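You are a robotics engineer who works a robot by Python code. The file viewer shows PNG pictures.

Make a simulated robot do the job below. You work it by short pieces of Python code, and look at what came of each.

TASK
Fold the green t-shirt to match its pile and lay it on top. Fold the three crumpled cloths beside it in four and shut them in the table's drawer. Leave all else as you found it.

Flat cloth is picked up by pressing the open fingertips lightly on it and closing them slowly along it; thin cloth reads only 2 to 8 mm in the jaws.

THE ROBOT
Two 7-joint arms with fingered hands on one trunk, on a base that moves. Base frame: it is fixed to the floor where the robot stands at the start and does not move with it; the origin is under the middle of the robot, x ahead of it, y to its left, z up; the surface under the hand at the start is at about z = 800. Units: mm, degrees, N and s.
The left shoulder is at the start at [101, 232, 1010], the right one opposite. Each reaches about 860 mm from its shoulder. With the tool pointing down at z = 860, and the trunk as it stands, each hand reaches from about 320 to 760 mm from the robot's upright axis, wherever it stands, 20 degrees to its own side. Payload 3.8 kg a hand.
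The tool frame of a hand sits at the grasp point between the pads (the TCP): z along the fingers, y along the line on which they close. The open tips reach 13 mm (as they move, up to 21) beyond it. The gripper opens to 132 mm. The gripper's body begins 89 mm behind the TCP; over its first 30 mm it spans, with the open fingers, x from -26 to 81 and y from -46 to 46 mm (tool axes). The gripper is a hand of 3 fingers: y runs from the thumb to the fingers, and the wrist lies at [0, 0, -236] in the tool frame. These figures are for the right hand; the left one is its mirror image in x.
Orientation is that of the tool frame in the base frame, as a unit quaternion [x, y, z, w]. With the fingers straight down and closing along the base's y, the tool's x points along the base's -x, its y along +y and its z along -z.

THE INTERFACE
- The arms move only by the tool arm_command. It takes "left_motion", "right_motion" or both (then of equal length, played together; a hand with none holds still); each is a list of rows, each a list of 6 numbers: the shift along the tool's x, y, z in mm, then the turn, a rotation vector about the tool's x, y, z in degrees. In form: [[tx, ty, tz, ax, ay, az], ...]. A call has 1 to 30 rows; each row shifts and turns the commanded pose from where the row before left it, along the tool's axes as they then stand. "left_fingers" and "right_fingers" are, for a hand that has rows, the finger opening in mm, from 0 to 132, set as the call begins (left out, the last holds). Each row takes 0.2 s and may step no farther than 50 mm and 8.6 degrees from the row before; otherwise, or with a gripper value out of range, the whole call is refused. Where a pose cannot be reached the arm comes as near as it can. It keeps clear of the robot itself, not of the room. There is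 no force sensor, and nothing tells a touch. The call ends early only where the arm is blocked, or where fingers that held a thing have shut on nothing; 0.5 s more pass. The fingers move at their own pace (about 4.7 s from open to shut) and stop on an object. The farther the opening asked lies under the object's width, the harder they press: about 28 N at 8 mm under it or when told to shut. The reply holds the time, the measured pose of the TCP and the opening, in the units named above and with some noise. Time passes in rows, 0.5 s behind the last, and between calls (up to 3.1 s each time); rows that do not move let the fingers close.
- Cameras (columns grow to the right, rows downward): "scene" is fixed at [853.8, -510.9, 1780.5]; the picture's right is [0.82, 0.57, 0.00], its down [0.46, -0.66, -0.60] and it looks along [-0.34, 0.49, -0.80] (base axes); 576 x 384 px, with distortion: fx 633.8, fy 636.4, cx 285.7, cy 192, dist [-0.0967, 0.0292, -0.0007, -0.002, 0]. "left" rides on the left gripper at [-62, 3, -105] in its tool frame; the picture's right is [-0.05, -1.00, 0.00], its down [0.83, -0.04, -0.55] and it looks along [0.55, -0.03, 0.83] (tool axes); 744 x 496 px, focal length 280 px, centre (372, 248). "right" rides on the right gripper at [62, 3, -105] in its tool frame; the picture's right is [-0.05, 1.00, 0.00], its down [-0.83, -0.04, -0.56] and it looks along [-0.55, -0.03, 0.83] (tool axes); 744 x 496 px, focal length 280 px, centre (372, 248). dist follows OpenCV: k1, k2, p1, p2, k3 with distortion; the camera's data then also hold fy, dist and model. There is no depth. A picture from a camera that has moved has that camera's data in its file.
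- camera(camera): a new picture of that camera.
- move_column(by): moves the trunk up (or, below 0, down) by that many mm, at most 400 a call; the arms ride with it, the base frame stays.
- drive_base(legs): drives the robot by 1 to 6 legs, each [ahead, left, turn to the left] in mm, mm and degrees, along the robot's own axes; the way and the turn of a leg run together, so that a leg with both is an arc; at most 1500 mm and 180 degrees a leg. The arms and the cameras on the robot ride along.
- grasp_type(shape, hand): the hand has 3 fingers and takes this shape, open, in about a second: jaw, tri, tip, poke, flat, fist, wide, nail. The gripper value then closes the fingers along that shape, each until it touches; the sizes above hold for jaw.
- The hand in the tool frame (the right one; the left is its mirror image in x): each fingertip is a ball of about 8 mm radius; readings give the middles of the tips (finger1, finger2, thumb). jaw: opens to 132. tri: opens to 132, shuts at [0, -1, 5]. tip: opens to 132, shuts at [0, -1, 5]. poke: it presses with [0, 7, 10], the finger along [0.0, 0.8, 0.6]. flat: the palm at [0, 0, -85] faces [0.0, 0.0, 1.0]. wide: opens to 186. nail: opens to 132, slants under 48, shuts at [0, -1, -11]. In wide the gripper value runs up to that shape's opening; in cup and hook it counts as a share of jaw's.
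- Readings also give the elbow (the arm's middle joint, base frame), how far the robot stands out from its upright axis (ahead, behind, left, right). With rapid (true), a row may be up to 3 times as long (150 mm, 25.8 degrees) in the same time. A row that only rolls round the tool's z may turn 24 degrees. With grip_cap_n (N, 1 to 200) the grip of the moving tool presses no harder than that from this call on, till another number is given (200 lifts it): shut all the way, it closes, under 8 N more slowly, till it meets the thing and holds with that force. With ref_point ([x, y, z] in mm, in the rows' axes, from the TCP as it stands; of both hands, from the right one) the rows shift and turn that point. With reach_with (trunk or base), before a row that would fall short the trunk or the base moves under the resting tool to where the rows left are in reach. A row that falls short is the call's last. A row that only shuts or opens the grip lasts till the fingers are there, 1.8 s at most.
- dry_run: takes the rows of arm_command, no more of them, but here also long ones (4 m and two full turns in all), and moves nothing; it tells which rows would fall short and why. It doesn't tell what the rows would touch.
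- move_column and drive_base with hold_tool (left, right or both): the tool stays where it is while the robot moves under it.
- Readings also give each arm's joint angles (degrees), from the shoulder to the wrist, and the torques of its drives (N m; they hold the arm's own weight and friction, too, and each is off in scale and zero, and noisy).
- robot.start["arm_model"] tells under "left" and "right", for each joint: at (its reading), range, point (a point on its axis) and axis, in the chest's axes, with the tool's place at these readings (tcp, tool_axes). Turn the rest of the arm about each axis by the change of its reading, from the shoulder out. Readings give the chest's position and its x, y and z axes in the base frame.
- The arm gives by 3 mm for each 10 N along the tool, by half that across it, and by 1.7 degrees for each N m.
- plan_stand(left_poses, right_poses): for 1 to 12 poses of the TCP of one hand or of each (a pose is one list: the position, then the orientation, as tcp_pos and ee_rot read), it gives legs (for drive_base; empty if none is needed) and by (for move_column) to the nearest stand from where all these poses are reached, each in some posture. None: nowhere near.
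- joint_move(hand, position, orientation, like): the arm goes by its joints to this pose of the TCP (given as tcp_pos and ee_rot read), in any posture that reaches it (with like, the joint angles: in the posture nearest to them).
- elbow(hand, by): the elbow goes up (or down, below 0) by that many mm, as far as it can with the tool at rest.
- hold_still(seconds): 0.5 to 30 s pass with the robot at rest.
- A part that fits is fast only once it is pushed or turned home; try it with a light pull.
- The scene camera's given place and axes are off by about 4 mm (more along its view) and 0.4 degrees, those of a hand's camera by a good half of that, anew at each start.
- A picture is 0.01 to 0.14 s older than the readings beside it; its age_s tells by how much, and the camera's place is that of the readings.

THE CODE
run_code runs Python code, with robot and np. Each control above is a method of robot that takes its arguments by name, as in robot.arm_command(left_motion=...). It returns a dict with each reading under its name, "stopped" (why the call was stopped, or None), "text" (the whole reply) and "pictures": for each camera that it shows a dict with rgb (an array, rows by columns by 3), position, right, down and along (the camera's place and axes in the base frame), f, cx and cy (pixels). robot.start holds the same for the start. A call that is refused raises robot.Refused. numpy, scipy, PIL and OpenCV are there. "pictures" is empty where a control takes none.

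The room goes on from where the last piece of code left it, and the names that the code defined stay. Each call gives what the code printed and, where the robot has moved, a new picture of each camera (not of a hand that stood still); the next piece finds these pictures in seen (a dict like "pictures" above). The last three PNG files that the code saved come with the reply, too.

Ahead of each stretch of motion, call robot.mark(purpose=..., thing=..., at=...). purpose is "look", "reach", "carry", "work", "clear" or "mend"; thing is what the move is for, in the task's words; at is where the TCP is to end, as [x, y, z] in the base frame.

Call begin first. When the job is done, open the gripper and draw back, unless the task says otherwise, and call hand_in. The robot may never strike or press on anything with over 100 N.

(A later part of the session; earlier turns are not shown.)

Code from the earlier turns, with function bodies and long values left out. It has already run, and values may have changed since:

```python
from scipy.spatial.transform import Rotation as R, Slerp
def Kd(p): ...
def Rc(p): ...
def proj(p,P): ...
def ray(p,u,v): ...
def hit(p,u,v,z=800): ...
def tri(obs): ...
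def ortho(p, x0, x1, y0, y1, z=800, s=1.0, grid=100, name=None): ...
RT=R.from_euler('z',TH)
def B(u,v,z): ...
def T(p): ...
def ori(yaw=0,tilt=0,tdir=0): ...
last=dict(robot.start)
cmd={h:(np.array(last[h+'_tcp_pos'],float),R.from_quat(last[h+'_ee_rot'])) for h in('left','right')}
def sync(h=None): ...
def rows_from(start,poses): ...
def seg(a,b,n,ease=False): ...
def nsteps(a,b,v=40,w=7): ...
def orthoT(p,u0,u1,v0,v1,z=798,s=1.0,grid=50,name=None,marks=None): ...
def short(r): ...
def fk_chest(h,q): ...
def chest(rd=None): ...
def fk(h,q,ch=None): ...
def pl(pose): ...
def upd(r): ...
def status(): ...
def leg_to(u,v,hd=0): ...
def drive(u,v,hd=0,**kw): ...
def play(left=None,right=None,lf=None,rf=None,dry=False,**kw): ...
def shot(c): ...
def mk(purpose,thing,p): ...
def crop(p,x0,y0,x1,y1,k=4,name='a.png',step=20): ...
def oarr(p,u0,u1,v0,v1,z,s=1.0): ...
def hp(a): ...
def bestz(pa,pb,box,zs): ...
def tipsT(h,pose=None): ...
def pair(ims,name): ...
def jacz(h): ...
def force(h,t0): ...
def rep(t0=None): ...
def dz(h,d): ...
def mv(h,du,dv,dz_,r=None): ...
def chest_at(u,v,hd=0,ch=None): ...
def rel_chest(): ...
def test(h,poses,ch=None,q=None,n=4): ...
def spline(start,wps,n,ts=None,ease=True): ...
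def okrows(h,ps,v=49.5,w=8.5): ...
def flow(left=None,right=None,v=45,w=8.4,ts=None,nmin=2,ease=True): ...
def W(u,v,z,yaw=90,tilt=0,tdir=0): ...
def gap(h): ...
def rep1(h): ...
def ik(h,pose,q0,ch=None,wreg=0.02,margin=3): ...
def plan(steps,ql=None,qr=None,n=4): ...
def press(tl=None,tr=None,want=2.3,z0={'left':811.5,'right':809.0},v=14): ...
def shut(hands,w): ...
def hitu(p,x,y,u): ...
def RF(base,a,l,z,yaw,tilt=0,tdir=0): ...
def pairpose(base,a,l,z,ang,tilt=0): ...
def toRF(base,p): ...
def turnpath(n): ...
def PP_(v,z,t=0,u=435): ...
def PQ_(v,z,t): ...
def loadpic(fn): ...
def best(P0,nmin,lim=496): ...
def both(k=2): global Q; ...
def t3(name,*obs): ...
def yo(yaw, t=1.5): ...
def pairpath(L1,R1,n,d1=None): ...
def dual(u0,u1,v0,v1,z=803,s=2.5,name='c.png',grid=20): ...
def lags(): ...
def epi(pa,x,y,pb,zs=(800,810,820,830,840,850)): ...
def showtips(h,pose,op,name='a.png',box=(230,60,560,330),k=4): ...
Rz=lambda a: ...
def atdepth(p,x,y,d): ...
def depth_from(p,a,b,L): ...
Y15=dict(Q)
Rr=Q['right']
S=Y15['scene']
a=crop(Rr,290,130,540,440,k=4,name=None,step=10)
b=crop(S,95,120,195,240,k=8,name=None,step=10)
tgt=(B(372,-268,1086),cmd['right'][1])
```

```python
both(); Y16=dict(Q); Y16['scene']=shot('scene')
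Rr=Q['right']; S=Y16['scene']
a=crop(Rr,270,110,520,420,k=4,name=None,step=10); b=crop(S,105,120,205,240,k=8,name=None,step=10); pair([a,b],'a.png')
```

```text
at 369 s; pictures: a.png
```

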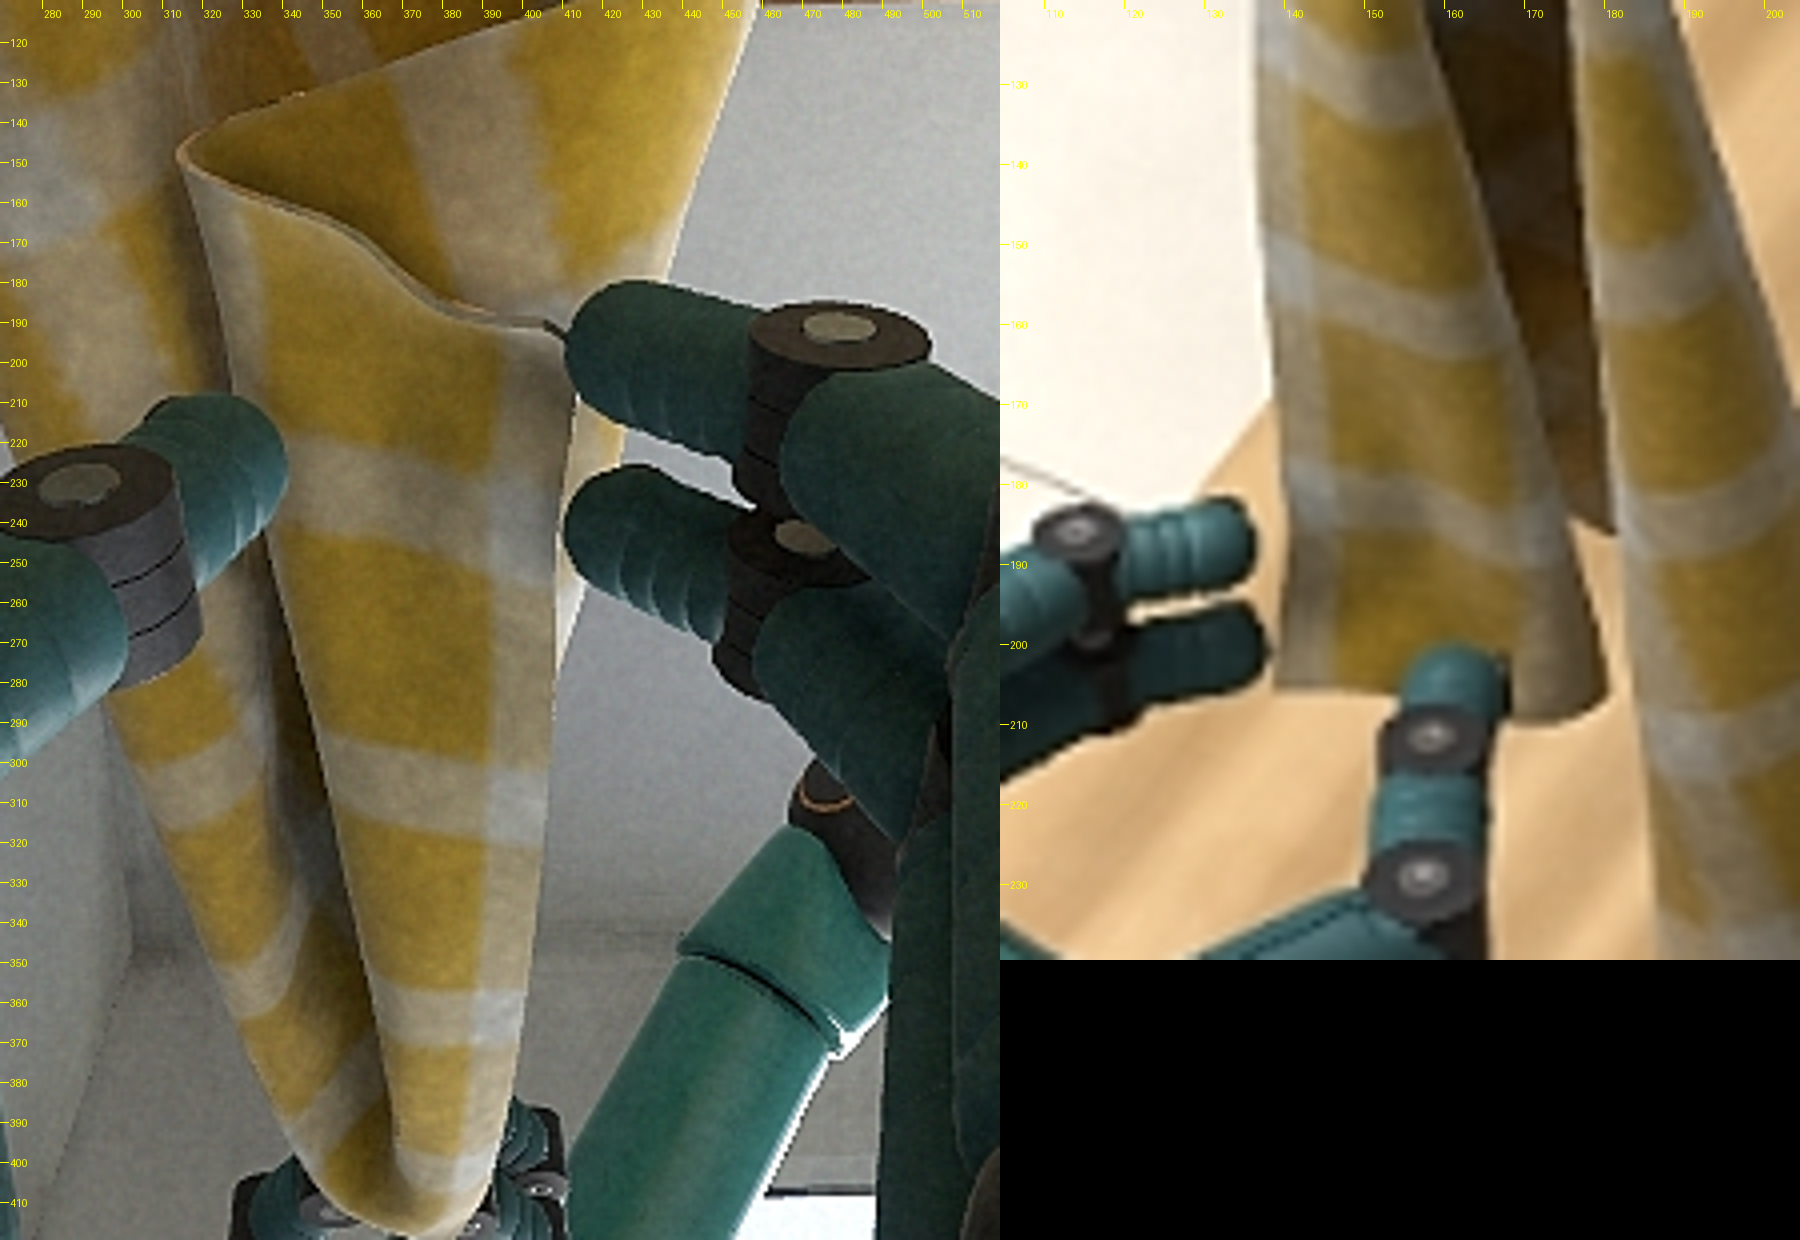

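```python
t3('K1 tip',(Rr,411,195),(S,139,206))
t3('bottom at fold',(Rr,315,150),(S,178,208))
t3('ycorner top hem side',(Rr,391,228),(S,147,186))
t3('ycorner top in side',(Rr,335,218),(S,169,190))
t3('ycorner bot hem side',(Rr,394,193),(S,146,206))
t3('hem band2',(Rr,406,305),(S,139,155))
for nm,t in zip(('f1','f2','th'),last['right_fingertips']):
    X=cmd['right'][0]+cmd['right'][1].apply(t); print(nm,np.round(T(X),1),proj(Rr,X),proj(S,X))
```

```text
K1 tip [ 356.5 -272.3 1069.4] [[-3.1, -1.4], [-0.9, -0.4]]
bottom at fold [ 398.4 -241.2 1051.1] [[-2.0, -1.1], [-0.5, -0.5]]
ycorner top hem side [ 361.8 -250.  1090. ] [[1.5, 0.7], [0.6, 0.3]]
ycorner top in side [ 390.5 -240.5 1085.9] [[1.3, 0.6], [0.5, 0.3]]
ycorner bot hem side [ 363.7 -267.5 1068.6] [[-5.1, -2.3], [-1.5, -0.8]]
hem band2 [ 353.4 -239.9 1140.7] [[1.8, 0.9], [0.9, 0.3]]
f1 [ 347.9 -264.2 1072.9] [[426.17255664 197.73812303]] [[135.80202294 197.61261319]]
f2 [ 348.3 -260.1 1096.4] [[423.00753287 246.64509892]] [[134.43012993 185.32742124]]
th [ 396.6 -263.4 1084.5] [[315.72539811 228.69924482]] [[164.42171167 204.83142164]]
at 369 s; pictures: none, as the robot has not moved
```

```python
wps=[(B(355,-270,1086),ori(70,76,70)),(B(360,-256,1086),ori(56,76,56)),(B(370,-257,1086),ori(52,76,52))]
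m=flow(None,wps,v=14)
print(len(m['right']))
for p in m['right']:
    print(np.round(T(p[0]+p[1].apply([0,24,5])),0),np.round(T(p[0]+p[1].apply([0,-24,5])),0))
ok=play(**m,dry=True)
plan([((-150,-201,0),None,wps[-1])])
```

```text
6
[ 342. -262. 1085.] [ 390. -266. 1085.]
[ 336. -260. 1085.] [ 383. -270. 1085.]
[ 334. -258. 1085.] [ 379. -273. 1085.]
[ 337. -248. 1085.] [ 380. -270. 1085.]
[ 342. -239. 1085.] [ 382. -265. 1085.]
[ 354. -238. 1085.] [ 392. -268. 1085.]
dry: every row is in reach
(-150, -201, 0) | r [ 370 -257 1086] q[ 127   84 -110  131  -18  -17   31] e0/0
at 369 s; pictures: scene
```

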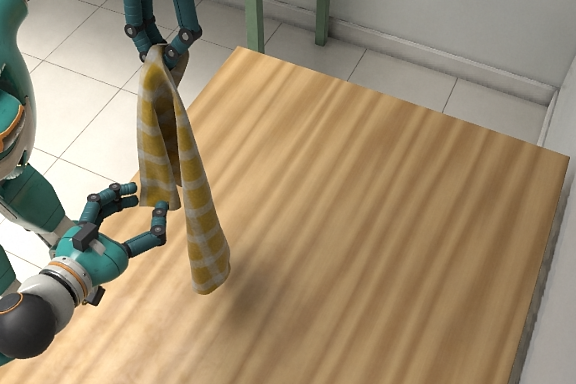

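```python
mk('reach','yellow cloth corner',wps[-1][0])
play(**m)
status()
both(); Y17=dict(Q); Y17['scene']=shot('scene')
Rr=Q['right']; S=Y17['scene']
a=crop(Rr,270,110,520,420,k=4,name=None,step=10); b=crop(S,105,120,205,240,k=8,name=None,step=10); pair([a,b],'a.png')
```

```text
t 371.4 base uv [-149.6 -201.4] hd 0.1 chest [-127. -201. 1126.] travel [-423.0, 58.0]
left tcpT [ 392.2 -179.  1274.6] cmd [ 392.  -180.3 1274.8] w 0.0 q [147.  40. -82.  49. -58. 102.  48.]
right tcpT [ 369.8 -256.1 1086.9] cmd [ 370. -257. 1086.] w 29.9 q [ 140.   81. -126.  131.  -36.  -20.   53.]
at 371 s; pictures: scene, right, a.png
```

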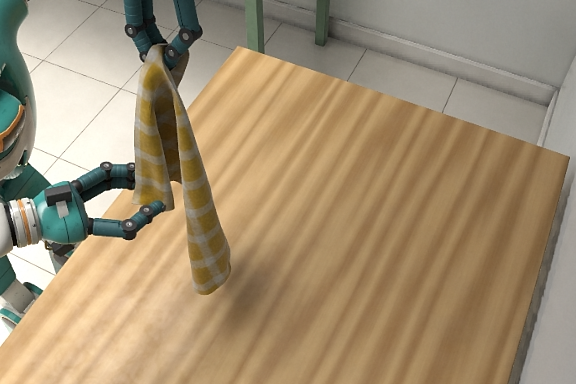

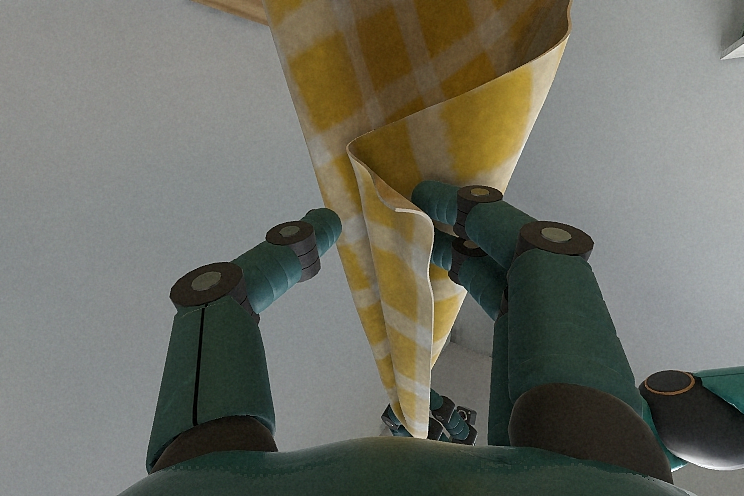

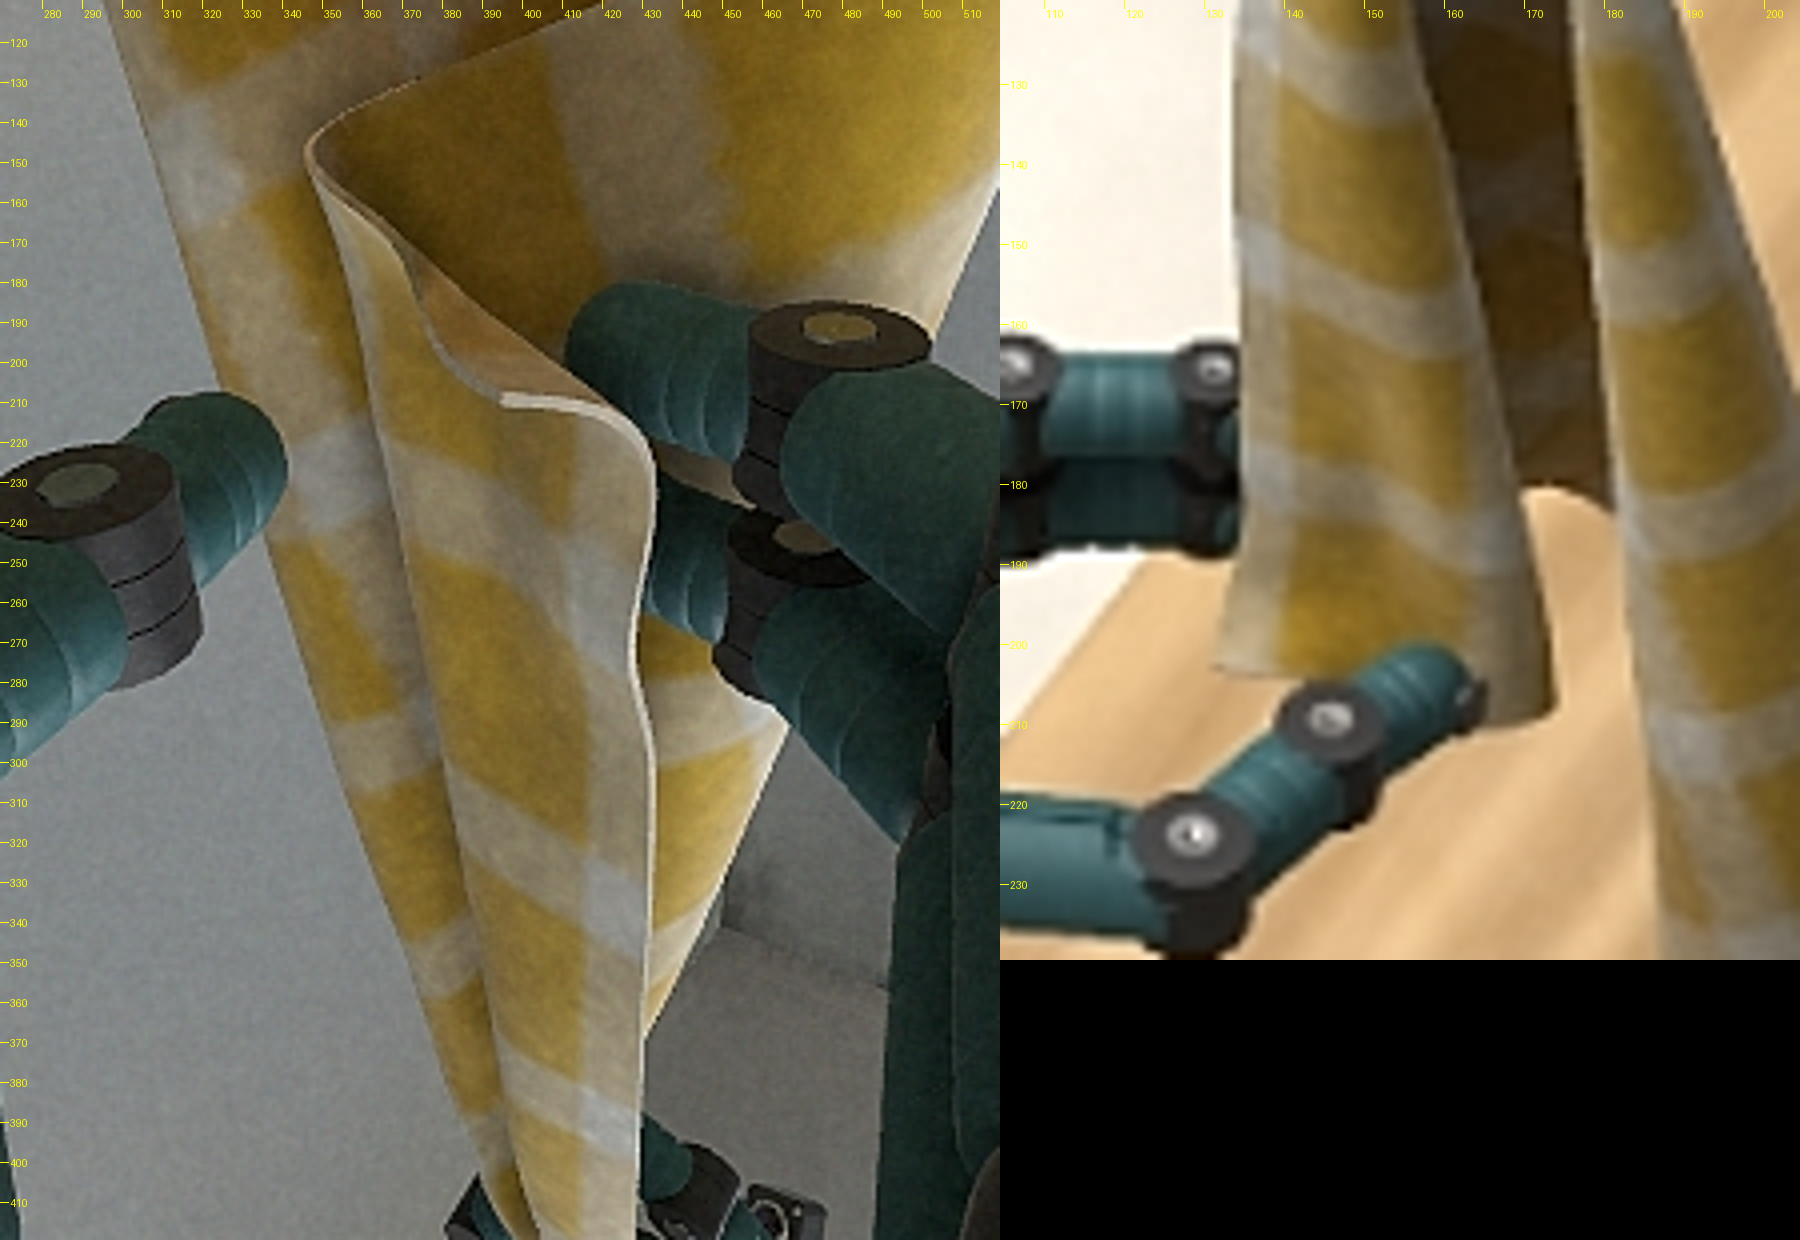

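```python
tgt=(B(370,-255,1085),cmd['right'][1])
play(right=seg(cmd['right'],tgt,2)+[tgt]*5,rf=0)
print(gap('right'),gap('left')); lags()
both(); Y18=dict(Q); Y18['scene']=shot('scene')
Rr=Q['right']; S=Y18['scene']
a=crop(Rr,270,110,520,420,k=4,name=None,step=10); b=crop(S,105,120,205,240,k=8,name=None,step=10); pair([a,b],'a.png')
```

```text
6.2 4.2
left lag -0.1 [ 392.2 -179.1 1274.7] [[-12.1, 4.3, 5.0], [11.8, 3.4, 7.1], [-0.1, -0.4, 1.9]] 0.0
right lag 1.0 [ 369.7 -254.2 1086. ] [[12.3, 3.5, 5.8], [-11.0, 4.4, 5.9], [0.2, -2.2, 4.7]] 0.0
at 373 s; pictures: scene, right, a.png
```

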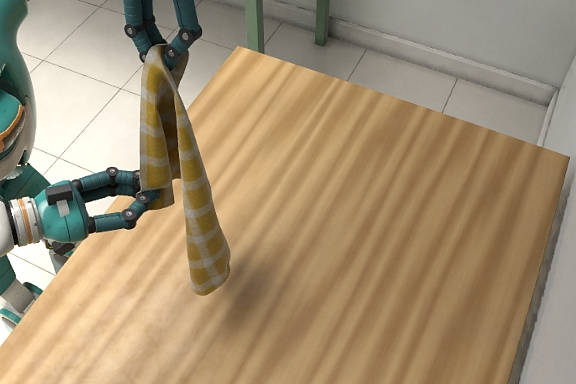

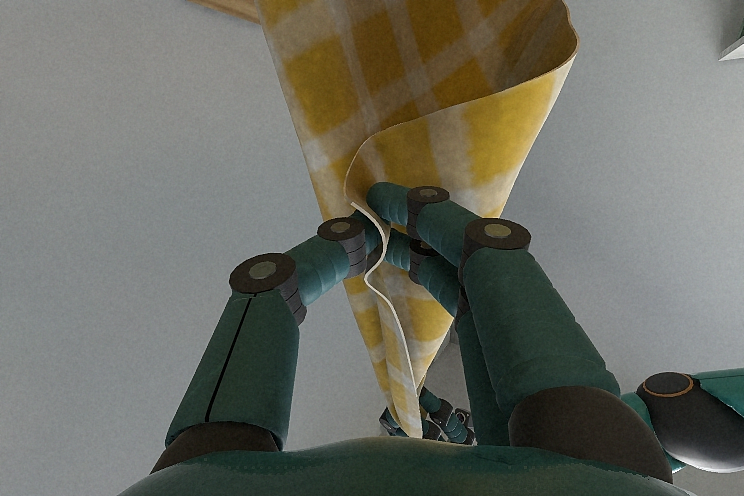

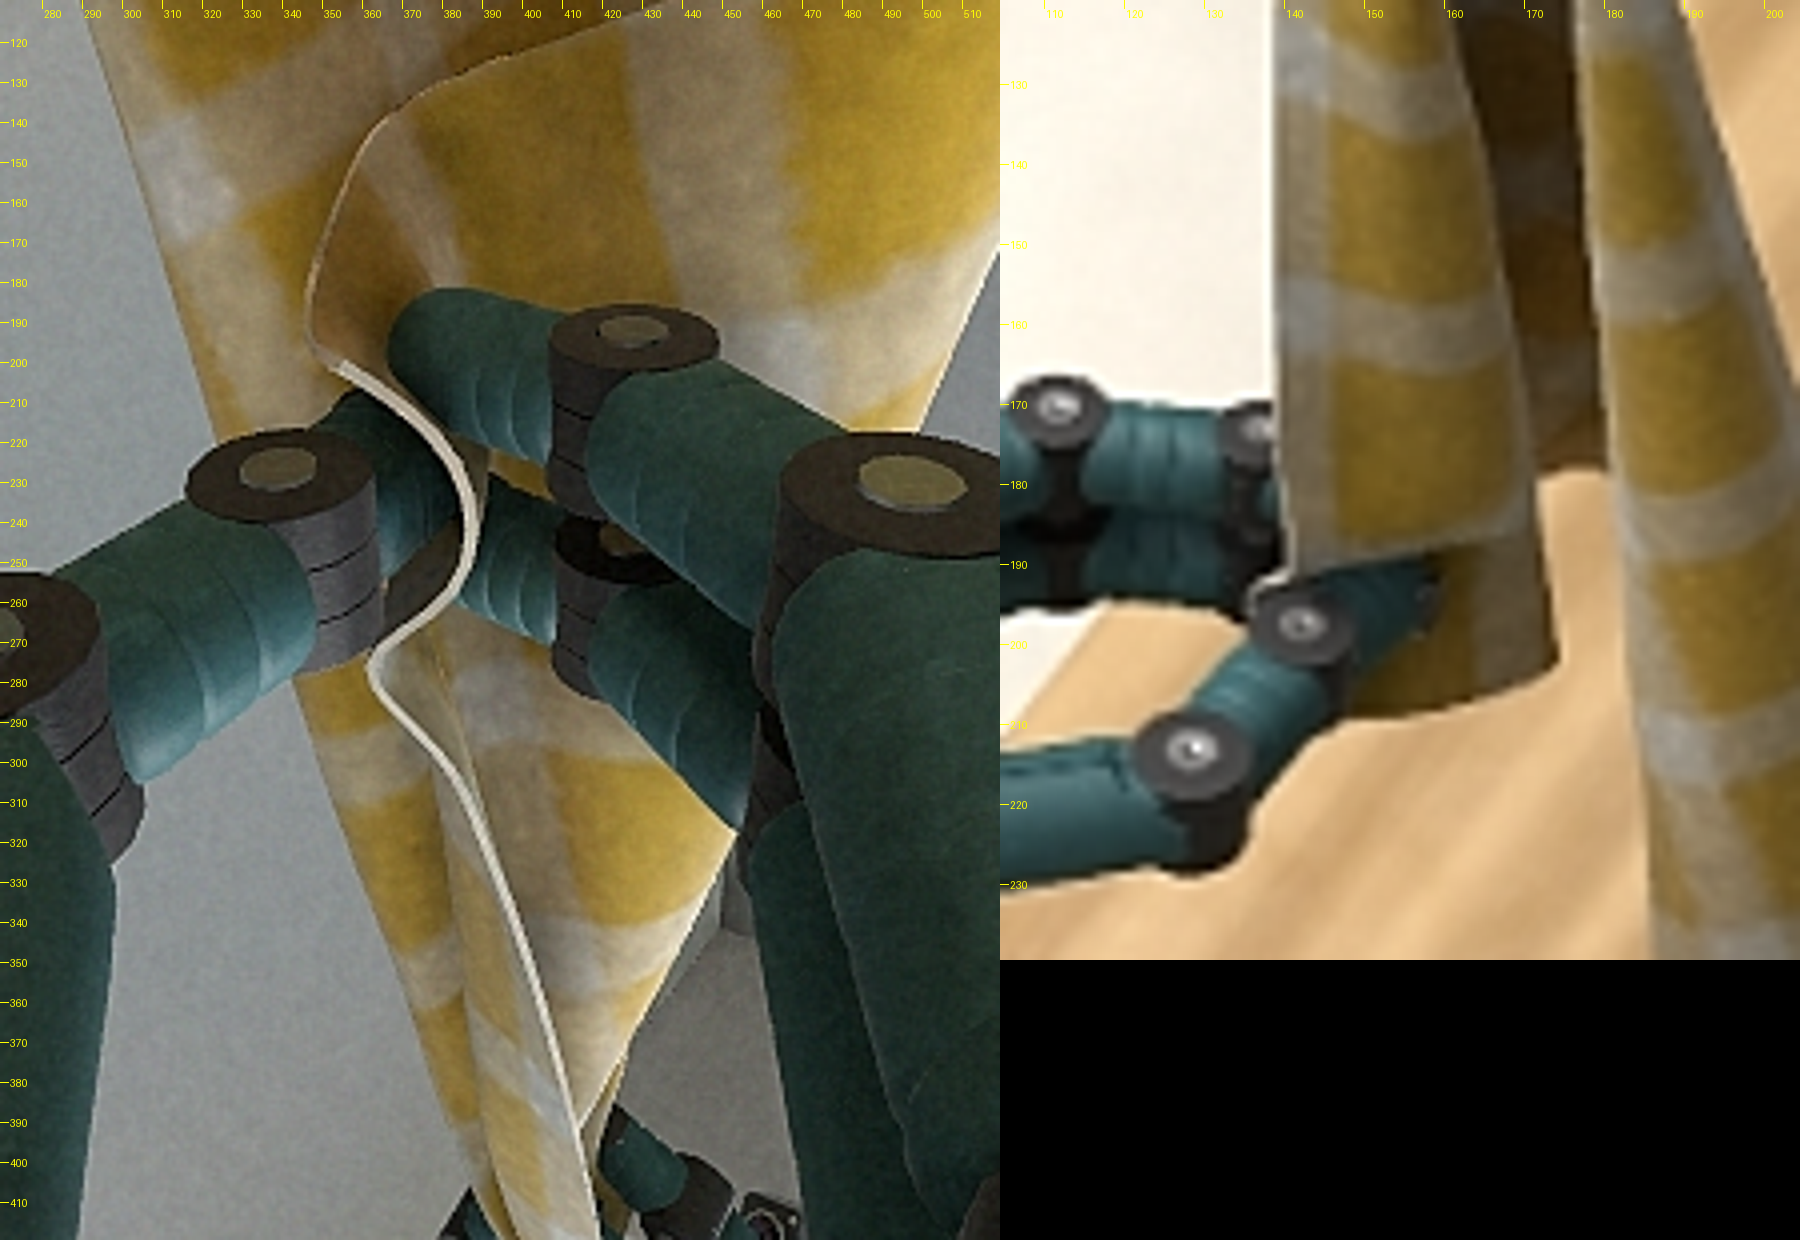

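```python
CHrel=rel_chest()
vc=-201
def PP(u,z,d=205,tl=0,td=0,inw=0,vc=vc):
    a=RT*R.from_euler('x',-inw,degrees=True)*RT.inv(); b=RT*R.from_euler('x',inw,degrees=True)*RT.inv()
    return (B(u,vc+d/2,z),a*ori(90,tl,td)),(B(u,vc-d/2,z),b*ori(90,tl,td))
L,Rp=PP(300,1200,inw=10); print(T(L[1].apply([0,0,1])),T(Rp[1].apply([0,0,1])))
for b0 in (-285,-330):
    print('base',b0)
    plan([((-150,-201,0),*PP(-150+90-b0,1200,inw=10)),((b0,-201,0),*PP(90,1200,inw=10)),((b0,-201,0),*PP(90,1120,inw=5)),((b0,-201,0),*PP(250,1080,inw=5)),((b0,-201,0),*PP(400,965,tl=10,inw=0)),((b0,-201,0),*PP(300,900)),((b0,-201,0),*PP(215,826))])
```

```text
[-5.49437275e-18 -1.73648178e-01 -9.84807753e-01] [ 5.49437275e-18  1.73648178e-01 -9.84807753e-01]
base -285
(-150, -201, 0) | l [ 225  -98 1200] q[146  69 -80 104 -46  95  72] e0/0 | r [ 225 -304 1200] q[ 167   69 -109  104  -36   85   60] e0/0 
(-285, -201, 0) | l [  90  -98 1200] q[146  69 -80 104 -46  95  72] e0/0 | r [  90 -303 1200] q[ 167   69 -109  104  -36   85   60] e0/0 
(-285, -201, 0) | l [  90  -98 1120] q[141  68 -84 114 -53  88  75] e0/0 | r [  90 -303 1120] q[ 163   67 -113  114  -43   76   64] e0/0 
(-285, -201, 0) | l [ 250  -98 1080] q[131  54 -89  81 -62  90  53] e0/0 | r [ 250 -303 1080] q[ 146   52 -114   81  -46   78   45] e0/0 
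(-285, -201, 0) | l [400 -98 965] q[120  34 -95  46 -74  79  36] e0/0 | r [ 400 -304  965] q[ 128   33 -117   47  -54   70   32] e0/0 
(-285, -201, 0) | l [300 -98 900] q[117  44 -97  73 -72  76  50] e0/0 | r [ 300 -304  900] q[ 129   40 -120   73  -54   64   44] e0/0 
(-285, -201, 0) | l [215 -98 826] q[ 113   49 -101   96  -82   65   68] e0/0 | r [ 215 -303  826] q[ 130   42 -127   96  -63   47   61] e0/0 
base -330
(-150, -201, 0) | l [ 270  -98 1200] q[143  66 -81  95 -49  97  66] e0/0 | r [ 270 -304 1200] q[ 167   63 -116   95  -35   84   52] e0/0 
(-330, -201, 0) | l [  90  -98 1200] q[143  66 -81  95 -49  97  66] e0/0 | r [  90 -303 1200] q[ 167   63 -116   95  -35   84   52] e0/0 
(-330, -201, 0) | l [  90  -98 1120] q[138  65 -85 105 -55  90  69] e0/0 | r [  90 -303 1120] q[ 164   62 -120  105  -41   75   56] e0/0 
(-330, -201, 0) | l [ 250  -98 1080] q[130  48 -89  66 -63  92  45] e0/0 | r [ 250 -303 1080] q[ 144   45 -119   66  -41   80   36] e0/0 
(-330, -201, 0) | l [400 -98 965] q[118  18 -94  11 -72  81  17] e9/9 | r [ 400 -304  965] q[ 120   18 -116   11  -50   79   16] e8/8 
(-330, -201, 0) | l [300 -98 900] q[116  36 -96  55 -71  80  40] e0/0 | r [ 300 -304  900] q[ 125   34 -119   55  -50   70   35] e0/0 
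(-330, -201, 0) | l [215 -98 826] q[ 112   45 -100   84  -78   67   59] e0/0 | r [ 215 -303  826] q[ 127   39 -126   84  -58   51   52] e0/0
at 373 s; pictures: none, as the robot has not moved
```

```python
L1,R1=PP(235,1215,d=205,inw=8)
for n in range(8,20):
    m=pairpath(L1,R1,n)
    if okrows('left',m['left'],45,8.4) and okrows('right',m['right'],45,8.4): break
print(n)
if play(**m,dry=True):
    mk('work','yellow cloth',(L1[0]+R1[0])/2)
    play(**m)
    status(); lags()
    both(); Y19=dict(Q); Y19['scene']=shot('scene')
    crop(Y19['scene'],0,20,260,340,k=4,name='s.png')
```

```text
12
dry: every row is in reach
t 378.1 base uv [-149.6 -201.4] hd 0.1 chest [-128. -201. 1127.] travel [-423.0, 58.0]
left tcpT [ 235.1  -97.3 1215.6] cmd [ 235.   -98.5 1215. ] w 0.0 q [146.  67. -80.  98. -47.  99.  70.]
right tcpT [ 234.2 -302.4 1216. ] cmd [ 235.  -303.5 1215. ] w 0.0 q [159.  67. -97.  99. -41.  93.  64.]
left lag 0.6 [ 235.1  -97.3 1215.6] [[-12.1, 4.3, 5.0], [11.8, 3.4, 7.1], [-0.1, -0.4, 1.9]] 0.0
right lag 1.0 [ 234.2 -302.4 1216. ] [[11.2, 2.4, 5.8], [-11.0, 4.4, 5.9], [-0.3, -1.9, 3.5]] 0.0
at 378 s; pictures: scene, right, left, s.png
```

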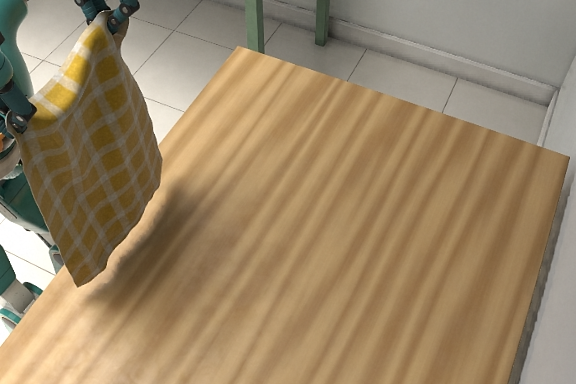

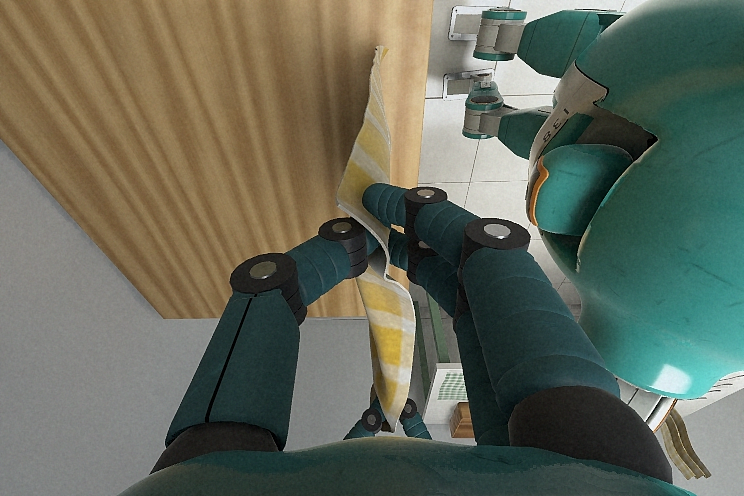

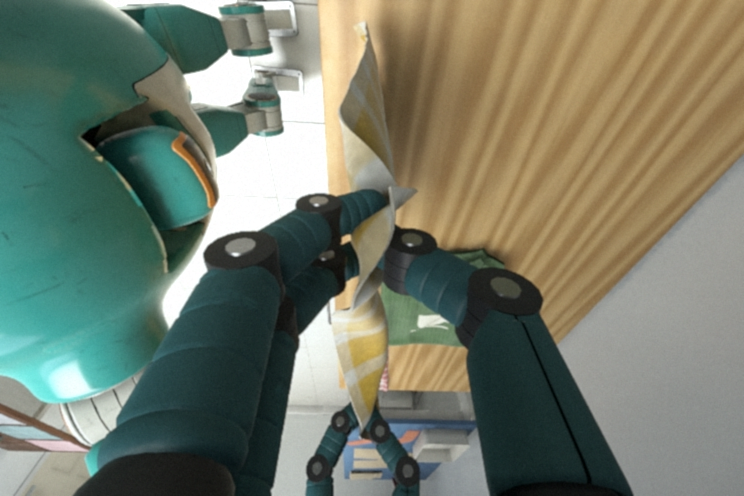

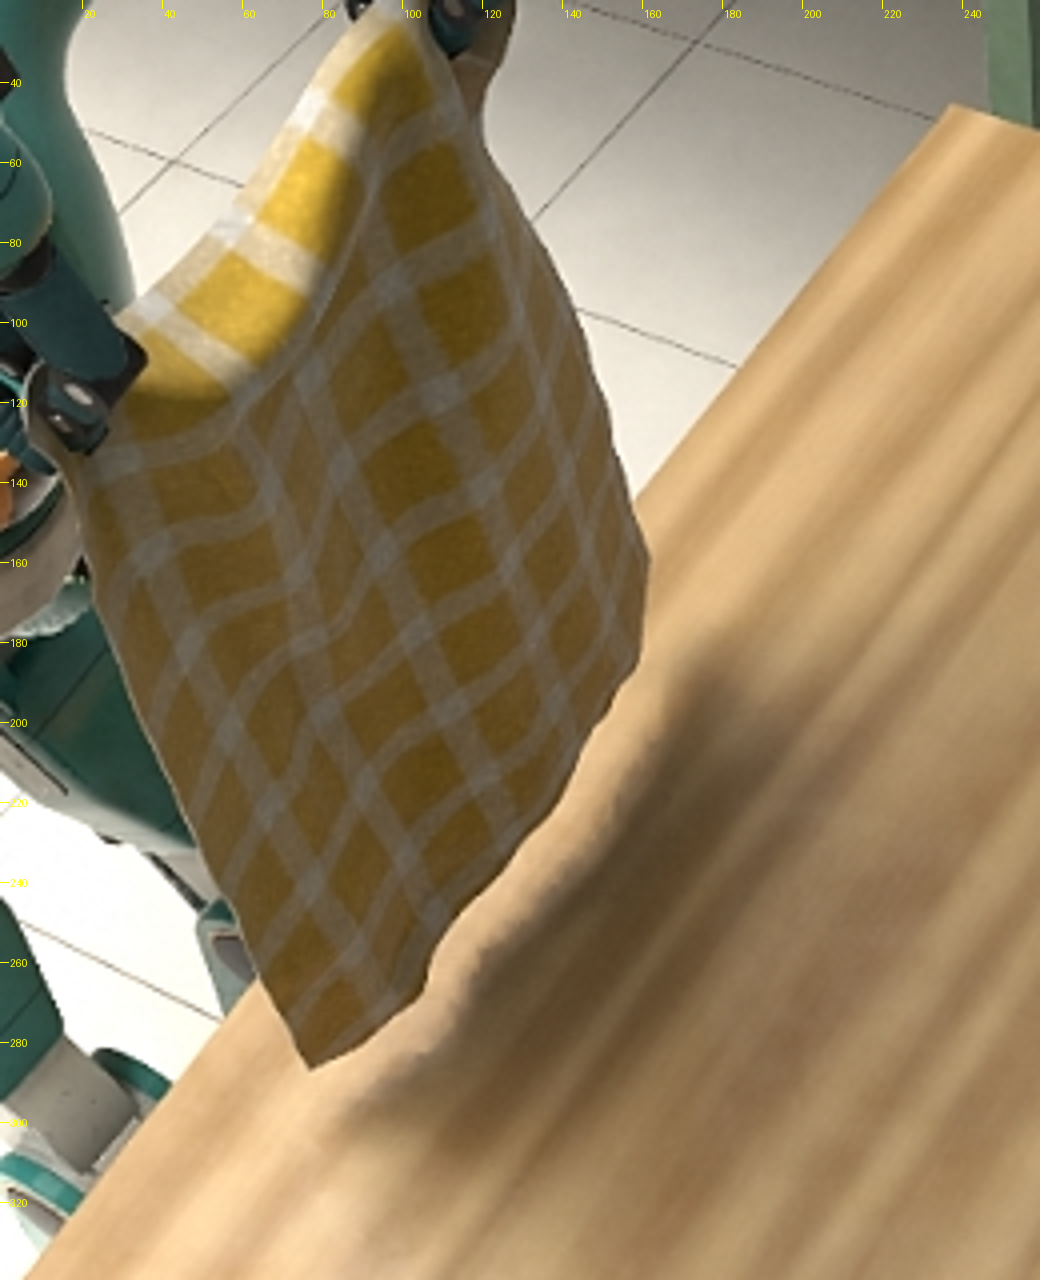

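```python
both(); Y19=dict(Q); Y19['scene']=shot('scene')
S=Y19['scene']
a=crop(Q['right'],320,20,440,240,k=5,name=None,step=10); b=crop(Q['left'],310,0,430,220,k=5,name=None,step=10); c=crop(S,50,140,190,310,k=6,name=None,step=10)
pair([a,b,c],'a.png')
```

```text
at 381 s; pictures: none, as the robot has not moved
```

View a.png

```text
The path a.png is not an absolute path, it should start with `/`. Maybe you meant /a.png?
```

```python
import os
print(os.getcwd(), sorted(os.listdir('.'))[:40]); print(len(os.listdir('pics')) if os.path.isdir('pics') else None)
pair([a,b,c],'k.png')
```

```text
/workdir/runs/start0 ['.link', '.mark', '.new', '.shown', 'a.png', 'b.png', 'c.png', 'l.png', 'n_left.png', 'n_right.png', 'n_scene.png', 'now.json', 'o_left.png', 'o_right.png', 'o_scene.png', 'pics', 'printed.txt', 'r.png', 's.png', 'scene_big.png']
1078
at 381 s; pictures: none, as the robot has not moved
```

View /workdir/runs/start0/k.png

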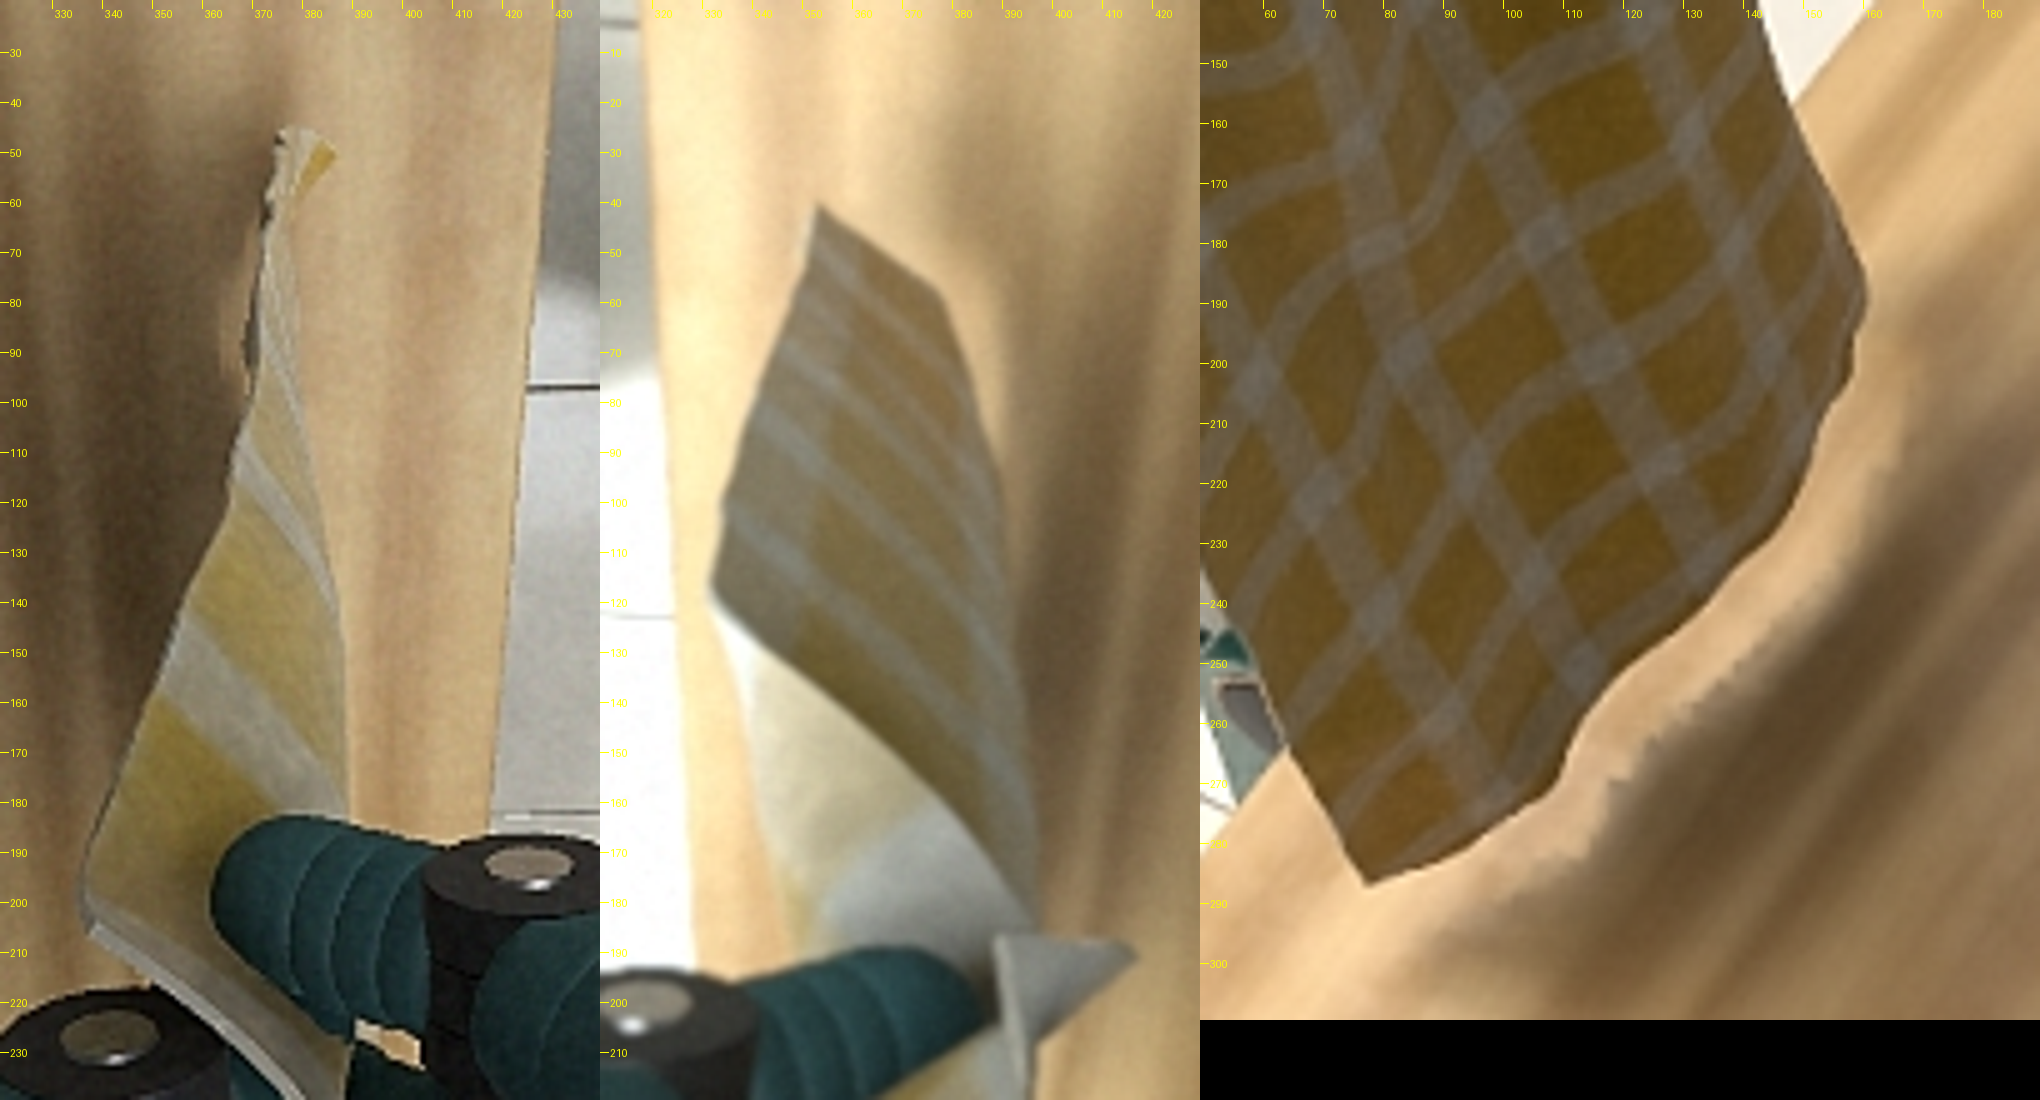

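```python
t3('BR',(Q['right'],386,50),(S,77,287))
print(np.round(hitu(S,133,240,238),1),np.round(hitu(S,160,190,240),1), np.round(T(hit(Q['left'],353,41,862)),1))
L1,R1=PP(235,1215,d=215,inw=8)
play(left=seg(cmd['left'],L1,2),right=seg(cmd['right'],R1,2))
lags(); print(T(last['left_tcp_pos'])[1]-T(last['right_tcp_pos'])[1])
```

```text
BR [ 208.1 -323.7  805.7] [[1.3, -4.3], [2.5, -2.0]]
[ 238.  -202.   800.2] [ 240.  -102.7  834.6] [206.2 -63.9 862. ]
left lag 0.1 [ 234.7  -92.5 1215.1] [[-12.1, 4.3, 5.0], [11.8, 3.4, 7.1], [-0.1, -0.4, 1.9]] 0.0
right lag 1.4 [ 234.9 -308.1 1216.4] [[11.2, 2.4, 5.8], [-11.0, 4.4, 5.9], [-0.3, -1.9, 3.5]] 0.0
215.59448630166935
at 383 s; pictures: scene, right, left
```

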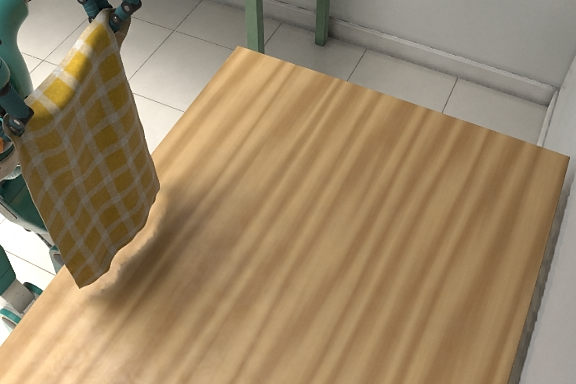

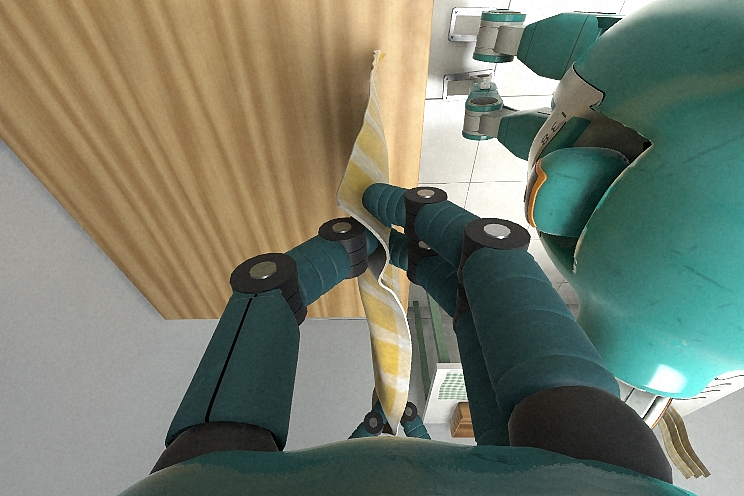

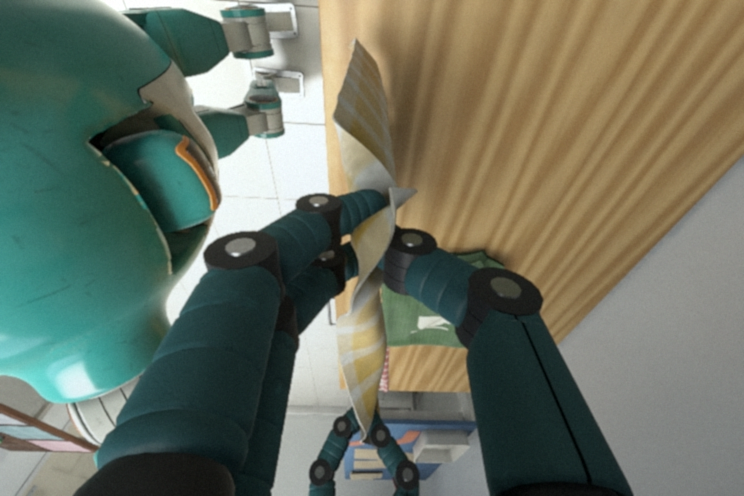

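```python
L1,R1=PP(230,1222,d=227,inw=8)
play(left=seg(cmd['left'],L1,2),right=seg(cmd['right'],R1,2))
print(T(last['left_tcp_pos'])[1]-T(last['right_tcp_pos'])[1], gap('left'),gap('right'))
keep={h:(T(cmd[h][0]),cmd[h][1]) for h in cmd}
mk('work','yellow cloth',B(95,-201,1222))
drive(-285,-201,0)
status()
both(); Y20=dict(Q); Y20['scene']=shot('scene')
```

```text
227.3462563192383 4.2 5.3
t 386.1 base uv [-289.8 -202.1] hd 0.2 chest [-266. -202. 1127.] travel [-424.0, 58.0]
left tcpT [  91.   -87.5 1222.3] cmd [  91.   -87.5 1222.3] w 0.0 q [147.  68. -79.  99. -46. 101.  70.]
right tcpT [  90.6 -314.5 1223.3] cmd [  90.6 -314.5 1223.3] w 0.0 q [154.  69. -89.  99. -43.  97.  67.]
at 386 s; pictures: scene, right, left
```

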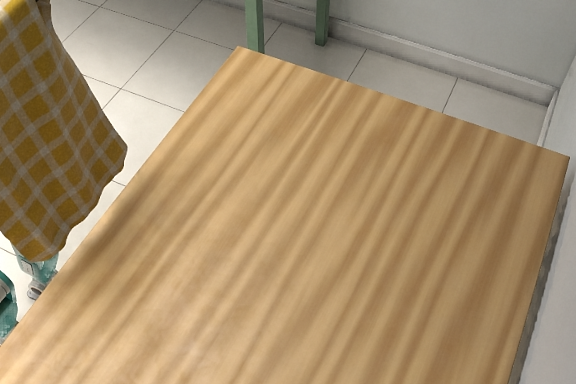

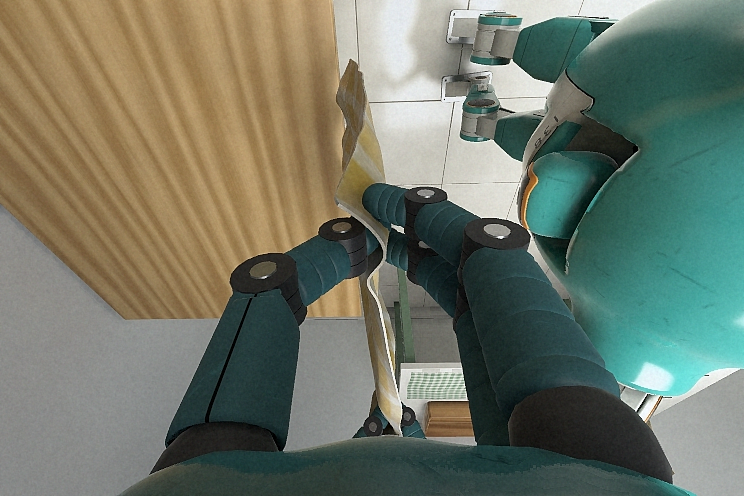

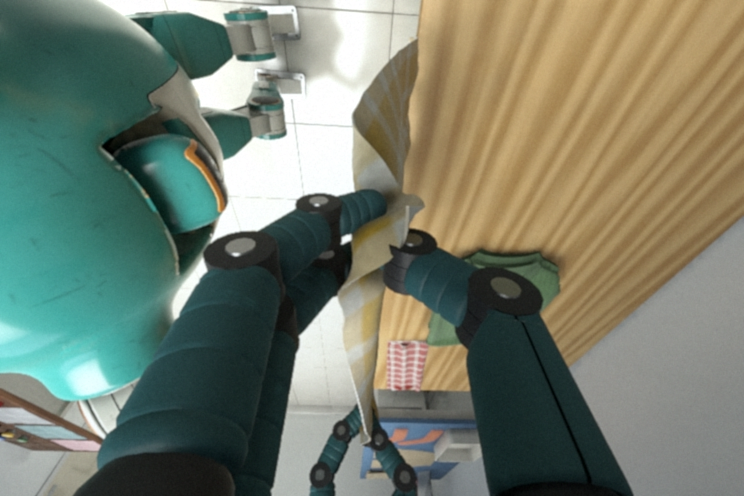

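```python
both(); Y20=dict(Q); Y20['scene']=shot('scene')
S=Y20['scene']
a=crop(Q['right'],300,20,440,440,k=2,name=None,step=20); b=crop(Q['left'],310,0,450,440,k=2,name=None,step=20); c=crop(S,0,0,190,310,k=3,name=None,step=10)
pair([a,b,c],'k1.png')
print('edge', np.round(T(hit(Q['right'],333,10,799))),np.round(T(hit(Q['right'],360,300,799))),np.round(T(hit(Q['left'],420,10,799))),np.round(T(hit(S,150,157,799))),np.round(T(hit(S,40,293,799))))
```

```text
edge [ 140. -379.  799.] [153. 282. 799.] [152. -20. 799.] [157. -21. 799.] [ 151. -366.  799.]
at 389 s; pictures: k1.png
```

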